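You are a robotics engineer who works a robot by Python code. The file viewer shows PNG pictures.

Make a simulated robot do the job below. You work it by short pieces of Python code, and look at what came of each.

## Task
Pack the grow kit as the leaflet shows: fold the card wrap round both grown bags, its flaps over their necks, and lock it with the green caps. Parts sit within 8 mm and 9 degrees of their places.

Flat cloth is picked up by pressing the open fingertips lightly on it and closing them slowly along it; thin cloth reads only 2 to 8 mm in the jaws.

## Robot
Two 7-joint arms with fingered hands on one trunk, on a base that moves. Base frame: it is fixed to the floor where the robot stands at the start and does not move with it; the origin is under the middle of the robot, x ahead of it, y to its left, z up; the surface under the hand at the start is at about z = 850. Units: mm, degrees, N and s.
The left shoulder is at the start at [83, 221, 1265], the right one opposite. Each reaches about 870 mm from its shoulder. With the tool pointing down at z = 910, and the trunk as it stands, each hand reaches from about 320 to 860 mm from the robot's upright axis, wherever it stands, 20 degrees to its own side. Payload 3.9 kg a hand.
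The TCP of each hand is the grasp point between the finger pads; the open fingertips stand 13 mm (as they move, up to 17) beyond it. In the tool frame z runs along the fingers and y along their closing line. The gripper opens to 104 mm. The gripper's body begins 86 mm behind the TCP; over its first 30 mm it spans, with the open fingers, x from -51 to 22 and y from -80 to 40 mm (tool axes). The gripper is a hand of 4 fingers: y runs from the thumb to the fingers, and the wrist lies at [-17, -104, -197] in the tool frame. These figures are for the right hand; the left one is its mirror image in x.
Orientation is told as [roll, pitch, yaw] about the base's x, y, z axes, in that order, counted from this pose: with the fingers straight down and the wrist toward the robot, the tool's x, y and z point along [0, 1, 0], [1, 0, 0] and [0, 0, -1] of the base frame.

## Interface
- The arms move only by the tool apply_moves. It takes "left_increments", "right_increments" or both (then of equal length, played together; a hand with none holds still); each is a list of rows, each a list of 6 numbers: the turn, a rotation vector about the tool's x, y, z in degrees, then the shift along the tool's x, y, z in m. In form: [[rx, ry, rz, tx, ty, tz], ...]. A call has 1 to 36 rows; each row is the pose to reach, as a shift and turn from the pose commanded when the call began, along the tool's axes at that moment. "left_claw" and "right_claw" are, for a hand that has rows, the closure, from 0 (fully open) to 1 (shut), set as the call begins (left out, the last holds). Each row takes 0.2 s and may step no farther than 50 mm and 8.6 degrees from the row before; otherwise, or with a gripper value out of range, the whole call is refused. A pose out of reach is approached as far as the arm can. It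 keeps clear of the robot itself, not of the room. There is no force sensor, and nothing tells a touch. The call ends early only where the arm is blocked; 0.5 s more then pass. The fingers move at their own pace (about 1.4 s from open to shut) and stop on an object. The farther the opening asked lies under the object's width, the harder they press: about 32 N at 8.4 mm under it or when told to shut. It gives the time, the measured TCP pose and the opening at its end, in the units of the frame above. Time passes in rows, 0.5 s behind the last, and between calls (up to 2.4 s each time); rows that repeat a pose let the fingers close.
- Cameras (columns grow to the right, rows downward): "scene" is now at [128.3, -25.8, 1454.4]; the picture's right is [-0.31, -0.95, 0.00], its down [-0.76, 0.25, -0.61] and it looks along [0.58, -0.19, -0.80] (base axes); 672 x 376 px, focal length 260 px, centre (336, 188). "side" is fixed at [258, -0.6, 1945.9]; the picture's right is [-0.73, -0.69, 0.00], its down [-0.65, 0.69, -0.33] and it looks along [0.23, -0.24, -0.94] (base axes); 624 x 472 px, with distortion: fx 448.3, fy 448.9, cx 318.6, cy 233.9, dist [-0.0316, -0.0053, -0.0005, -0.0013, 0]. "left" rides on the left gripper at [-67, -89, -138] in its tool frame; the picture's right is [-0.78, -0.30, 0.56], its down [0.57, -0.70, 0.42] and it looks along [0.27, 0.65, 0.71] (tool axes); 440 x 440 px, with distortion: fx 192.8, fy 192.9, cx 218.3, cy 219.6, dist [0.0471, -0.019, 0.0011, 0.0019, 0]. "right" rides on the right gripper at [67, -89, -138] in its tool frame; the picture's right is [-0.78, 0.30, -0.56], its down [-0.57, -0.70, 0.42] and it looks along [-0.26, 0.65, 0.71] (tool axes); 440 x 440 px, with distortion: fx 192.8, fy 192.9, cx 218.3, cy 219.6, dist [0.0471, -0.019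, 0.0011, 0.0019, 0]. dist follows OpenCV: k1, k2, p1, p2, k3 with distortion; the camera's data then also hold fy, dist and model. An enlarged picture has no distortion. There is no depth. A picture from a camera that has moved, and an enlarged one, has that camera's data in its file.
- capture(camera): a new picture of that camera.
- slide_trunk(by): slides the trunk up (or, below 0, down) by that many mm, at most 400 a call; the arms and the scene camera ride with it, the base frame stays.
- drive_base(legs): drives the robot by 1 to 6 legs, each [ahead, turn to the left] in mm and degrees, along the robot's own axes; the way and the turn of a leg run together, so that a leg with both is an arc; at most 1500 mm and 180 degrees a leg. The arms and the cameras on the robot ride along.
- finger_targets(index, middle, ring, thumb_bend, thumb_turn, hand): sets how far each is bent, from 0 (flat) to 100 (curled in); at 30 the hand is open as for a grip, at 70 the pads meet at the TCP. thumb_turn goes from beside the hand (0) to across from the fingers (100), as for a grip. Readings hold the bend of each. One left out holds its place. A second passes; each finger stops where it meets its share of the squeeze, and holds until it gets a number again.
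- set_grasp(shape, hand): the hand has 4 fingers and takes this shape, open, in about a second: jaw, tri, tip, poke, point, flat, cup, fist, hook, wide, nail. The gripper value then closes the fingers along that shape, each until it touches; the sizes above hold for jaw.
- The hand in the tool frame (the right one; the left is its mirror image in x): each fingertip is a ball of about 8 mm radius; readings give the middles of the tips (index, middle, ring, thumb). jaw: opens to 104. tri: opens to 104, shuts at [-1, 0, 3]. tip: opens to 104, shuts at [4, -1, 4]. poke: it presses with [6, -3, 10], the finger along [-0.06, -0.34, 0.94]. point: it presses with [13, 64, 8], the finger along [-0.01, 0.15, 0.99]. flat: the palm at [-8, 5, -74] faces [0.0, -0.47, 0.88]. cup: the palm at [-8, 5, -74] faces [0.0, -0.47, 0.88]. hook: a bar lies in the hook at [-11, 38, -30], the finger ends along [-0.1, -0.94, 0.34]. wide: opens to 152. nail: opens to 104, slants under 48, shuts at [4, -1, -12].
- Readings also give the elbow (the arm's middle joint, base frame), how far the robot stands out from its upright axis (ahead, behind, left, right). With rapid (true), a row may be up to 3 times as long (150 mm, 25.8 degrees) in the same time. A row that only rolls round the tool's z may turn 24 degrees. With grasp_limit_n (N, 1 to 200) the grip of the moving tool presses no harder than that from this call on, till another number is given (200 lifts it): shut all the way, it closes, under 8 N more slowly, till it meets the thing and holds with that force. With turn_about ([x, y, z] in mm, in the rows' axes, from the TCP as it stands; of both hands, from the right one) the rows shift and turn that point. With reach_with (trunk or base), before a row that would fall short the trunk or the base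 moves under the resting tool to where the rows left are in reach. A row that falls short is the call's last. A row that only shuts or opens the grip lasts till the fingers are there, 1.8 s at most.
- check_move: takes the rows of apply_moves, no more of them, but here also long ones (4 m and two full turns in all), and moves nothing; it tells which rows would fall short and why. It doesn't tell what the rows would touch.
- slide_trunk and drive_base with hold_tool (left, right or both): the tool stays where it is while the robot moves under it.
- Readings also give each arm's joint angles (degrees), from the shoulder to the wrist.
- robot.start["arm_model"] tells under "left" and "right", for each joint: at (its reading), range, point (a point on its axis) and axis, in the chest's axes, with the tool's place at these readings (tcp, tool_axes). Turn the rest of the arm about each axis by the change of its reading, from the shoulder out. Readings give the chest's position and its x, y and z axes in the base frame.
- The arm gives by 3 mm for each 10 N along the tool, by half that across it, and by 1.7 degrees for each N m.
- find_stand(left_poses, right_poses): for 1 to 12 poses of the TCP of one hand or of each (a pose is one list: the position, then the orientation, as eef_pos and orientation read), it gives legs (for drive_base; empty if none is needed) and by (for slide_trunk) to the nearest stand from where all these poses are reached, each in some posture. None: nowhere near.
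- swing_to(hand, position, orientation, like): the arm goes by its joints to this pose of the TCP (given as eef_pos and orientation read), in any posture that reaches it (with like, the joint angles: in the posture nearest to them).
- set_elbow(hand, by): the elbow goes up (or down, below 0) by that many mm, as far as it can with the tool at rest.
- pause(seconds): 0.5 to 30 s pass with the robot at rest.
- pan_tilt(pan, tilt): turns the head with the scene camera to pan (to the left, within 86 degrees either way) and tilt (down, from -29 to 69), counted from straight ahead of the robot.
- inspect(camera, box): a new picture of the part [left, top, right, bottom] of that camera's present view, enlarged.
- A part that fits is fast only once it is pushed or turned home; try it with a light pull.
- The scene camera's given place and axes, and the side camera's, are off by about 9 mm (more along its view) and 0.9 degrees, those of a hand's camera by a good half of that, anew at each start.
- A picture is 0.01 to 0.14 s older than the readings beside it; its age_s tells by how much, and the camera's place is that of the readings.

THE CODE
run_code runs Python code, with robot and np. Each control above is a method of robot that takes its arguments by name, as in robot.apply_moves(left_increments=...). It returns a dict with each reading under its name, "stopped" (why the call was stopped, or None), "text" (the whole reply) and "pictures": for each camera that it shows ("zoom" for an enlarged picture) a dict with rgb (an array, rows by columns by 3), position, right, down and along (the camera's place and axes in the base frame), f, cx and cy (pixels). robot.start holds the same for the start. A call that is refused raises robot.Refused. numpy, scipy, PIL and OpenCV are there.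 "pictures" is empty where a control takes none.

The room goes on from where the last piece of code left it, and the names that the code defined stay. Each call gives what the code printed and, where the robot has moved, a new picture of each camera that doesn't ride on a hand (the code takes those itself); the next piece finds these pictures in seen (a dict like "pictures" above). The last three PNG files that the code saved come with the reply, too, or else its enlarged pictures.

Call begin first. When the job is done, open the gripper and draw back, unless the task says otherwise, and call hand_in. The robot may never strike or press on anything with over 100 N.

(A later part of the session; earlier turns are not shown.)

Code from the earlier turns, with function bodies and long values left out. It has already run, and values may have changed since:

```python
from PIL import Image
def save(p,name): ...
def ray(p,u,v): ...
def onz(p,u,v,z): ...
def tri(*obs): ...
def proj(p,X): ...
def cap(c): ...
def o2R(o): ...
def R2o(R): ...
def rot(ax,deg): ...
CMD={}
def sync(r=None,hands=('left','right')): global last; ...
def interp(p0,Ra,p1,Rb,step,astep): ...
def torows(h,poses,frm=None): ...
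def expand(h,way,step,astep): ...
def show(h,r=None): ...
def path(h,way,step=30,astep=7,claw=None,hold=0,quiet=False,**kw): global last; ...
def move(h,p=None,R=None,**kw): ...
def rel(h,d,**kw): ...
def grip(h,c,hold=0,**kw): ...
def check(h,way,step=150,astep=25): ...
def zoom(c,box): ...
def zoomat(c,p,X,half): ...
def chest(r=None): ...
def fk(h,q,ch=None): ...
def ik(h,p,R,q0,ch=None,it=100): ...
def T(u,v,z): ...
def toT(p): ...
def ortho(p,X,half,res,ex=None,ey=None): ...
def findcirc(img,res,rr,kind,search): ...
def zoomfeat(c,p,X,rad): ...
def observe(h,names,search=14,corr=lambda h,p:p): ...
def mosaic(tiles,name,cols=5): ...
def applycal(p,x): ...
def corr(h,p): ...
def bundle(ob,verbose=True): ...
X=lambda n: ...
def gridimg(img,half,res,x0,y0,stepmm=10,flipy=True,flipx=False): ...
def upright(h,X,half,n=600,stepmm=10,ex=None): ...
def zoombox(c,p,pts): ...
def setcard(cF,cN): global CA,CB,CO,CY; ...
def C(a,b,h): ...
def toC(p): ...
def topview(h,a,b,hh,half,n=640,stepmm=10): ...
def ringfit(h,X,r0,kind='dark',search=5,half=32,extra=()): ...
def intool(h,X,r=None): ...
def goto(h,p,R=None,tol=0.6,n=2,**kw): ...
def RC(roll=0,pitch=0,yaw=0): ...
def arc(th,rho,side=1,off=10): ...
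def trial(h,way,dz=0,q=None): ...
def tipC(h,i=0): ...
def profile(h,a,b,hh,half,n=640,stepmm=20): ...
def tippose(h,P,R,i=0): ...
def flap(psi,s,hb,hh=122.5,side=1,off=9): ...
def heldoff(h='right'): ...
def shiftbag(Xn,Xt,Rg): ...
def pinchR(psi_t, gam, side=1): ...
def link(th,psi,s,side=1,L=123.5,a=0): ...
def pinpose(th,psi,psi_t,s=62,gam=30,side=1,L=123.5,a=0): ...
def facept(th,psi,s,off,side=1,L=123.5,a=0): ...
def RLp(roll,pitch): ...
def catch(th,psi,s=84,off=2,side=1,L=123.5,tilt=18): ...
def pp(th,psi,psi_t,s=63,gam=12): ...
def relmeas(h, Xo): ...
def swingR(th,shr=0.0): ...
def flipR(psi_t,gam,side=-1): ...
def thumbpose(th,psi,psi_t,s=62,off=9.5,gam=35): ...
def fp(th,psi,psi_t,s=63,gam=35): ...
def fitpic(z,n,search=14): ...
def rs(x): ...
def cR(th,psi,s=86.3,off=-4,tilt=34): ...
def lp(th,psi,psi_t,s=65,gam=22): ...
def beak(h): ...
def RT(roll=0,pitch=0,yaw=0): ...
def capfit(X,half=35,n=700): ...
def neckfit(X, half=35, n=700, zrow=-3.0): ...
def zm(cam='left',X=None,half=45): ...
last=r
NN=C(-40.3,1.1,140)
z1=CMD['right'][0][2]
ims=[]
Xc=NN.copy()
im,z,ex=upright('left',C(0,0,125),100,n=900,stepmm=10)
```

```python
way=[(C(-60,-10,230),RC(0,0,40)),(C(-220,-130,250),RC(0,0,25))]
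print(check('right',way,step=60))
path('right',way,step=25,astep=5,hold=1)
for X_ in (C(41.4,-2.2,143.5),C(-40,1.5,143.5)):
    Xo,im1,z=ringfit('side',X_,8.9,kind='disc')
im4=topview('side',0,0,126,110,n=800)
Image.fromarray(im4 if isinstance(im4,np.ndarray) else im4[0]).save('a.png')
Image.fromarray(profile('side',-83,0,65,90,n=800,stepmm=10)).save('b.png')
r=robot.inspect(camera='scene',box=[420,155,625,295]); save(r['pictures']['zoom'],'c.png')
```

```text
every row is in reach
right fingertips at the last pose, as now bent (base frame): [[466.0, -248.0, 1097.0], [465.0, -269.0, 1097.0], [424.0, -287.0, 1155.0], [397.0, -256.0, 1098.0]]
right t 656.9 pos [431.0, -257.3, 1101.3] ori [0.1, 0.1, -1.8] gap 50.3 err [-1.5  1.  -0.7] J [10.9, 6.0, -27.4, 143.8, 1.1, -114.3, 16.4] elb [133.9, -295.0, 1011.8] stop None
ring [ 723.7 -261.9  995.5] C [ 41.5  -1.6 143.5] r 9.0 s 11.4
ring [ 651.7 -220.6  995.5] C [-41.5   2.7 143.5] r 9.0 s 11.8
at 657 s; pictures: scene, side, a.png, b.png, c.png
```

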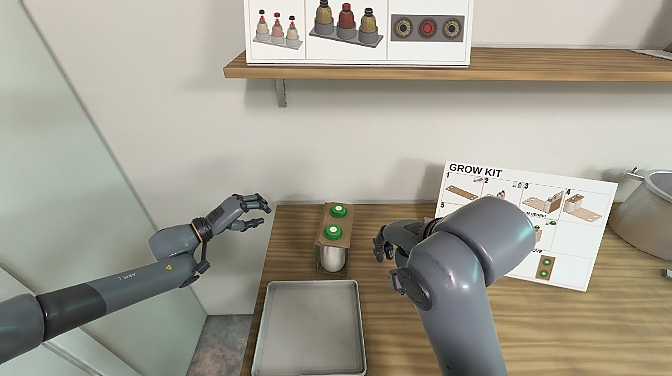

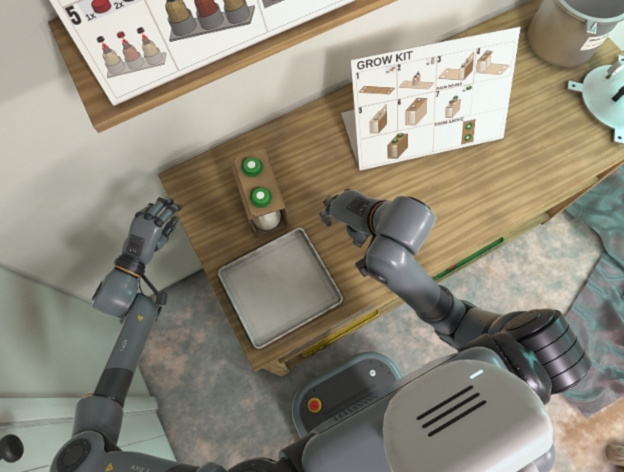

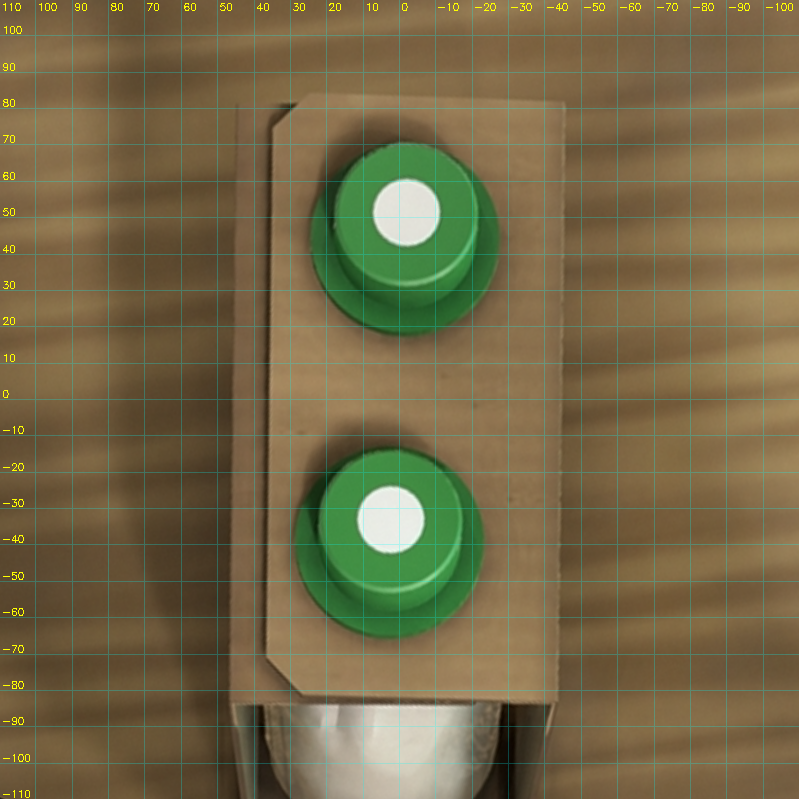

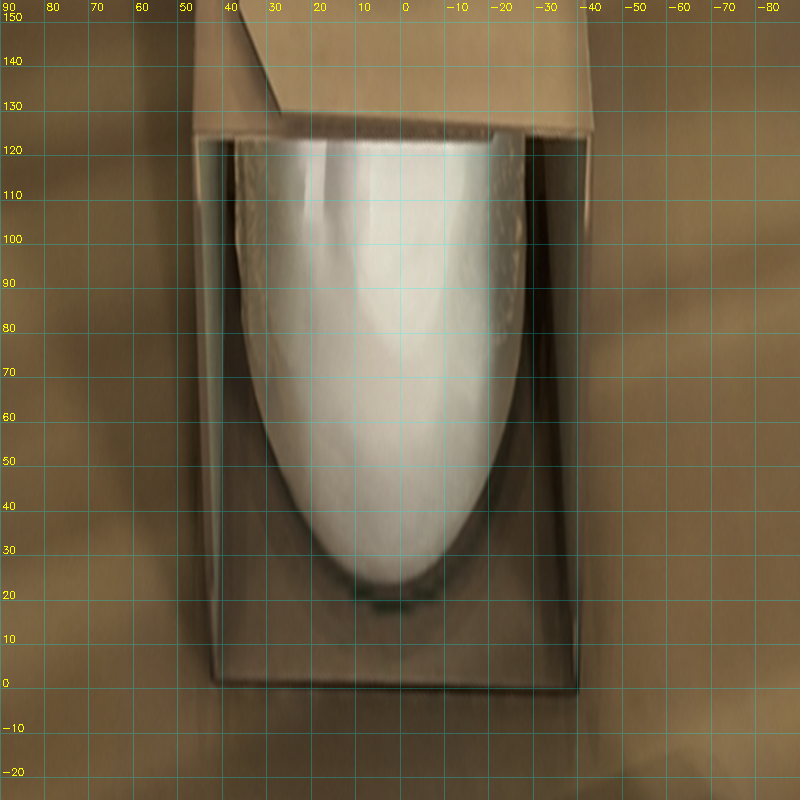

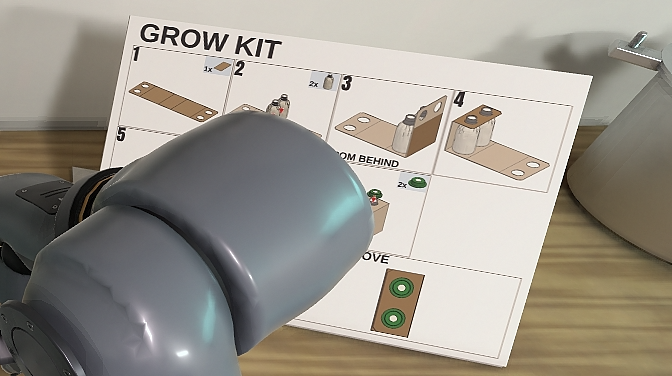

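```python
w=[(C(-150,260,200),RC(0,-55,-15))]
print(check('left',w,step=60))
path('left',w,step=25,astep=5,hold=1)
path('right',[(C(-200,-230,200),RC(0,-15,25))],step=25,astep=5,hold=1)
grip('left',0.0,hold=1,quiet=True); grip('right',0.0,hold=1,quiet=True)
r=robot.pause(seconds=5); last=r
print(r['left_finger_gap'],r['right_finger_gap'])
for X_ in (C(41.4,-1.6,143.5),C(-41.5,2.7,143.5)):
    Xo,im1,z=ringfit('side',X_,8.9,kind='disc')
r=robot.inspect(camera='side',box=[345,20,530,175]); save(r['pictures']['zoom'],'a.png')
s=corr('scene',cap('scene')); save(zoomfeat('scene',s,C(0,0,70),130),'b.png')
im,z,ex=upright('left',C(0,0,75),115,n=800,stepmm=20); Image.fromarray(im).save('c.png')
```

```text
every row is in reach
left fingertips at the last pose, as now bent (base frame): [[677.0, 44.0, 1065.0], [690.0, 58.0, 1065.0], [656.0, 114.0, 1078.0], [666.0, 65.0, 1036.0]]
left t 659.0 pos [672.9, 57.9, 1052.9] ori [0.2, -54.8, -42.0] gap 20.9 err [ 1.7 -0.1  0.9] J [-19.7, 65.0, -4.0, 127.4, 105.7, 8.8, -48.3] elb [248.7, 425.9, 1166.2] stop None
!! None t: 659.9
left_eef_pos: [672.5, 57.9, 1053.1]
left_orientation: [0.2, -54.8, -42.0]
left_finger_gap: 20.9
left_shape: tri
left_bend: [62.0, 62.0, 95.0, 62.0, 100.0]
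left_fingertips: [[-8.0, 17.5, 3.6], [10.9, 18.3, 4.0], [29.3, -7.9, -54.5], [-0.1, -19.3, 2.9]]
left_joint angles: [-19.7, 64.5, -4.1, 127.2, 104.9, 8.5, -48.0]
left_elbow: [245.1, 425.1, 1164.8]
right_eef_pos: [427.0, -274.6, 1092.0]
right_orientation: [-0.1, -3.0, -1.9]
right_finger_gap: 50.3
right_shape: tri
right_bend: [50.0, 50.
right t 659.9 pos [427.0, -274.6, 1092.0] ori [-0.1, -3.0, -1.9] gap 50.3 err [0. 0. 0.] J [3.0, -7.1, -24.3, 143.8, -10.0, -109.1, -0.4] elb [113.1, -224.3, 1005.5] stop None
96.6 96.2
ring [ 723.7 -261.9  995.5] C [ 41.5  -1.6 143.5] r 9.0 s 11.4
ring [ 651.6 -220.6  995.5] C [-41.6   2.7 143.5] r 9.0 s 11.8
at 682 s; pictures: scene, side, a.png, b.png, c.png
```

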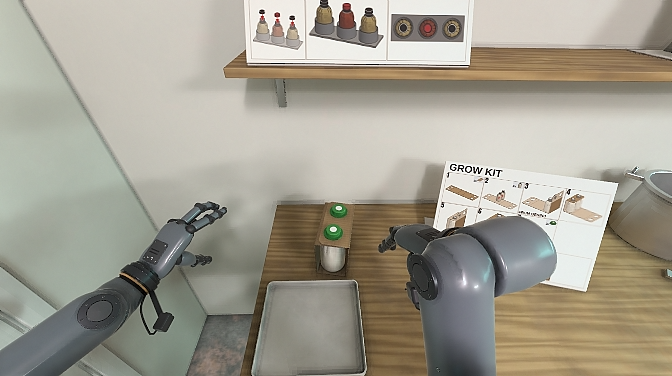

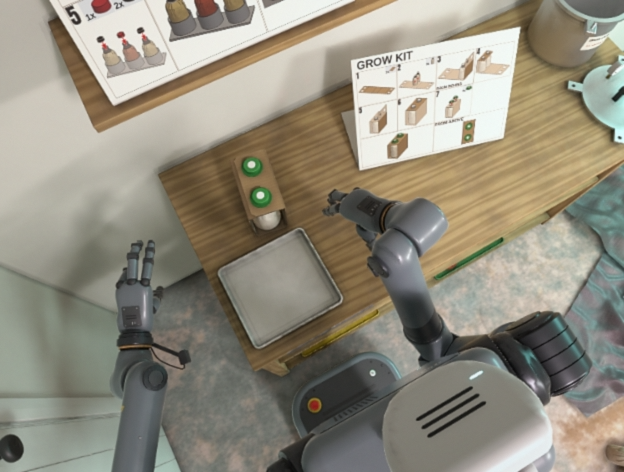

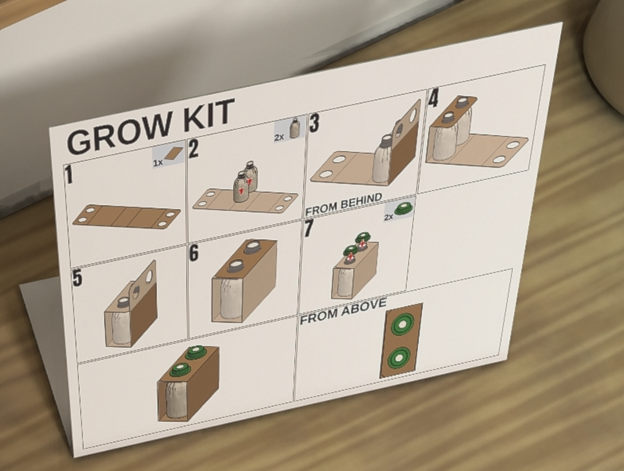

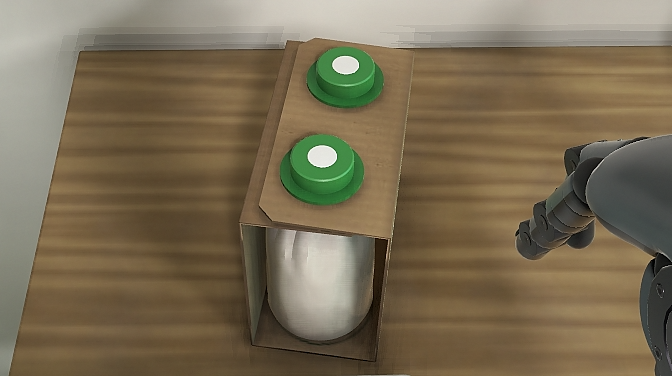

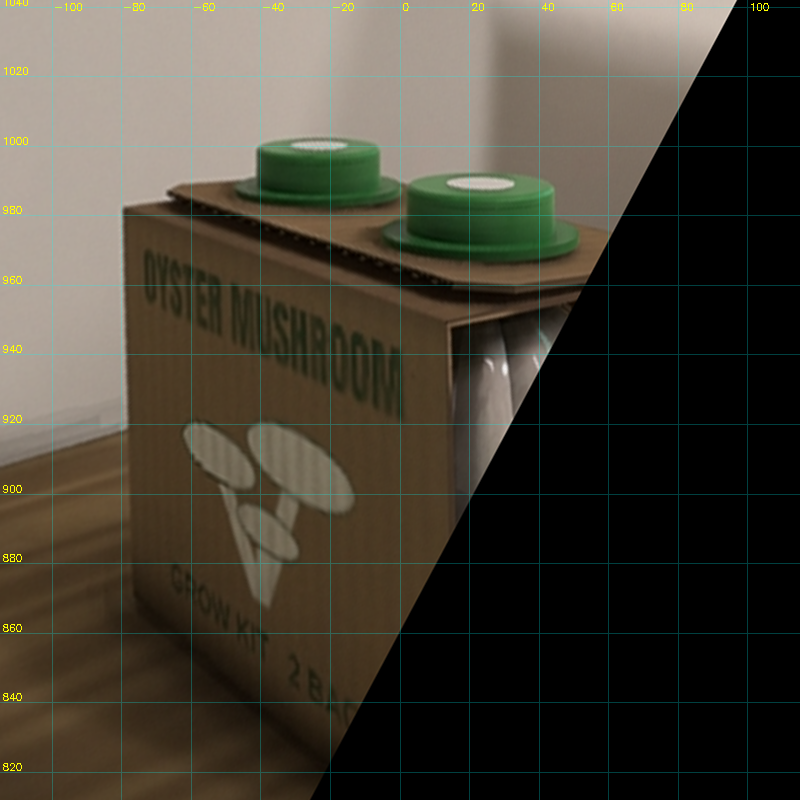

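```python
r=robot.set_elbow(hand='right',by=120); last=r; sync(r,('right',))
print(r['stopped'],r['right_joint angles'],r['right_elbow'],toC(r['right_eef_pos']),toC(r['left_eef_pos']))
print(r['text'][-400:])
for X_ in (C(41.4,-1.6,143.5),C(-41.5,2.7,143.5)):
    Xo,im1,z=ringfit('side',X_,8.9,kind='disc')
```

```text
None [3.0, -7.1, -24.3, 143.8, -10.0, -109.1, -0.4] [113.3, -221.8, 1008.1] [-217.5 -146.9  240.1] [-148.8  261.   200.9]
0, -109.1, -0.4]
right_elbow: [113.3, -221.8, 1008.1]
right hand out of reach, approached as far as the arm can: row 1
trunk travel left (down, up): [-742.0, 198.0]
robot x, y, heading: [64.6, -20.8, -19.3]
stands out: [600.0, 235.0, 561.0, 285.0]
chest position: [64.3, -22.8, 1290.1]
chest axes: [[0.945, -0.327, -0.0001], [0.327, 0.945, -0.0001], [0.0001, 0.0001, 1.0]]
head pan, tilt: [0.0, 38.0]
ring [ 723.7 -261.9  995.5] C [ 41.5  -1.6 143.5] r 9.0 s 11.4
ring [ 651.6 -220.6  995.5] C [-41.6   2.7 143.5] r 9.0 s 11.8
at 687 s; pictures: scene, side, 1183_zoom.png, 1185_zoom.png
```

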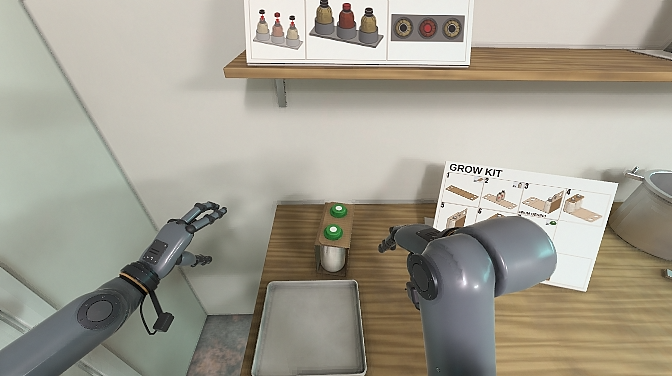

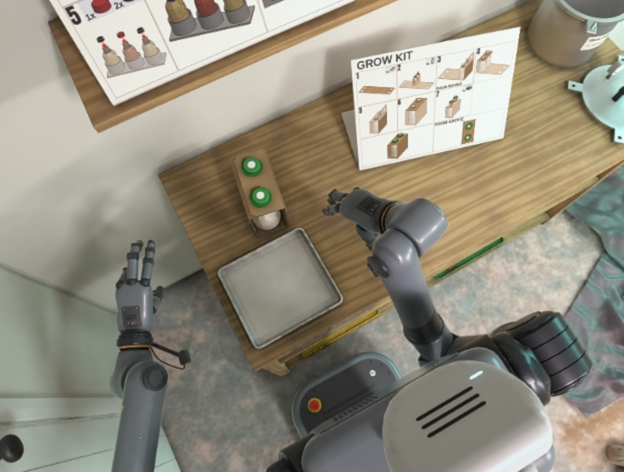

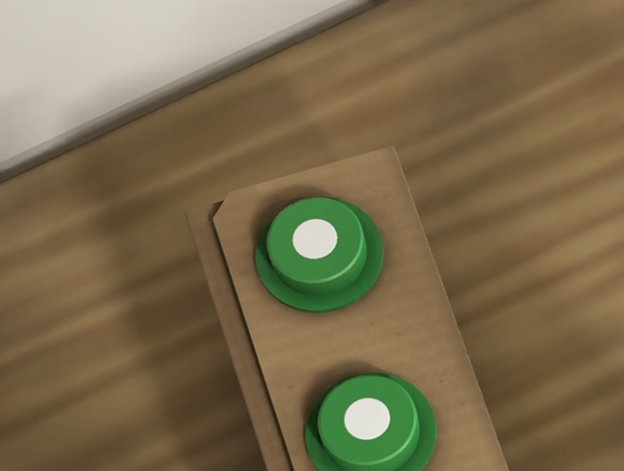

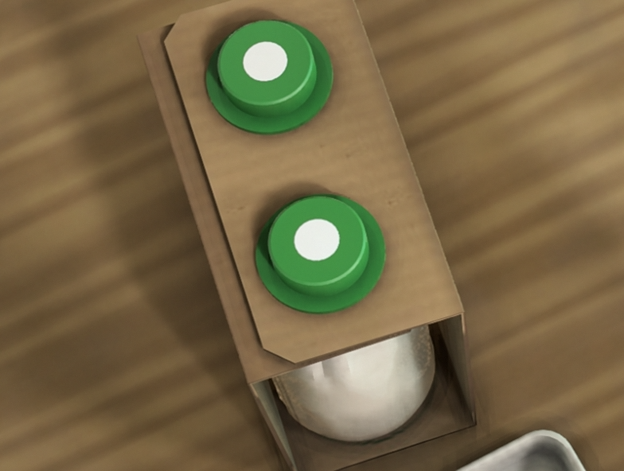

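```python
w=[(C(-190,-145,225),RC(0,0,35)),(C(-170,-170,200),RC(0,0,45))]
t=check('right',w,step=30); print(t)
if 'every row' in t: path('right',w,step=15,astep=4,hold=1)
for X_ in (C(41.4,-1.6,143.5),C(-41.5,2.7,143.5)):
    Xo,im1,z=ringfit('side',X_,8.9,kind='disc')
save(cap('side'),'a.png')
```

```text
every row is in reach
right fingertips at the last pose, as now bent (base frame): [[511.0, -287.0, 1048.0], [519.0, -309.0, 1047.0], [462.0, -348.0, 1105.0], [402.0, -336.0, 1050.0]]
right t 691.5 pos [458.1, -317.5, 1052.0] ori [0.2, 0.3, 18.3] gap 96.2 err [-0.9 -0.9 -0. ] J [8.3, 10.7, -9.7, 135.3, 26.3, -103.7, -7.7] elb [111.5, -323.6, 1012.7] stop None
ring [ 723.7 -261.9  995.5] C [ 41.5  -1.6 143.5] r 9.0 s 11.3
ring [ 651.6 -220.6  995.5] C [-41.6   2.7 143.5] r 9.0 s 11.7
at 695 s; pictures: scene, side, a.png
```

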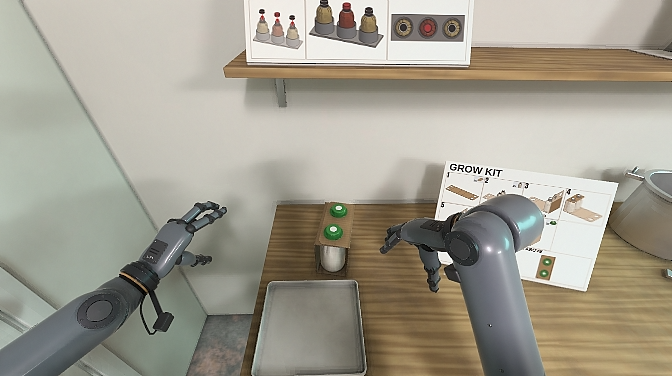

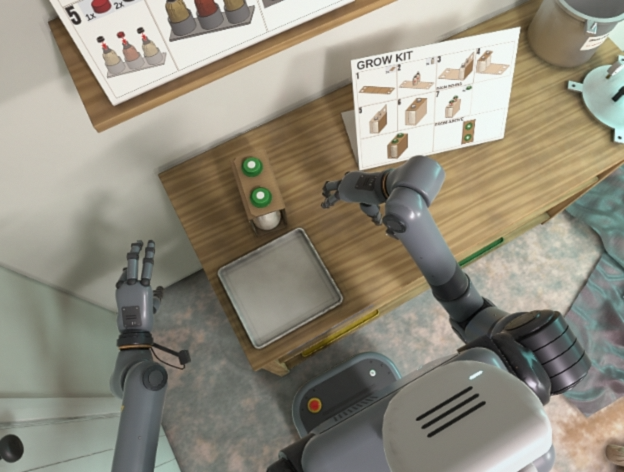

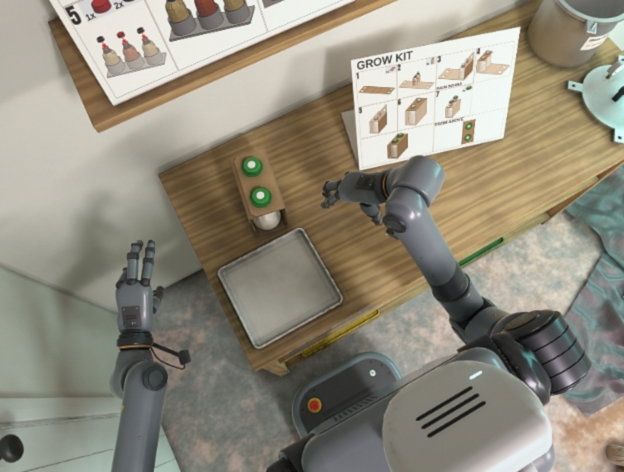

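Request:
hand_in()

```text
Handed in.
```

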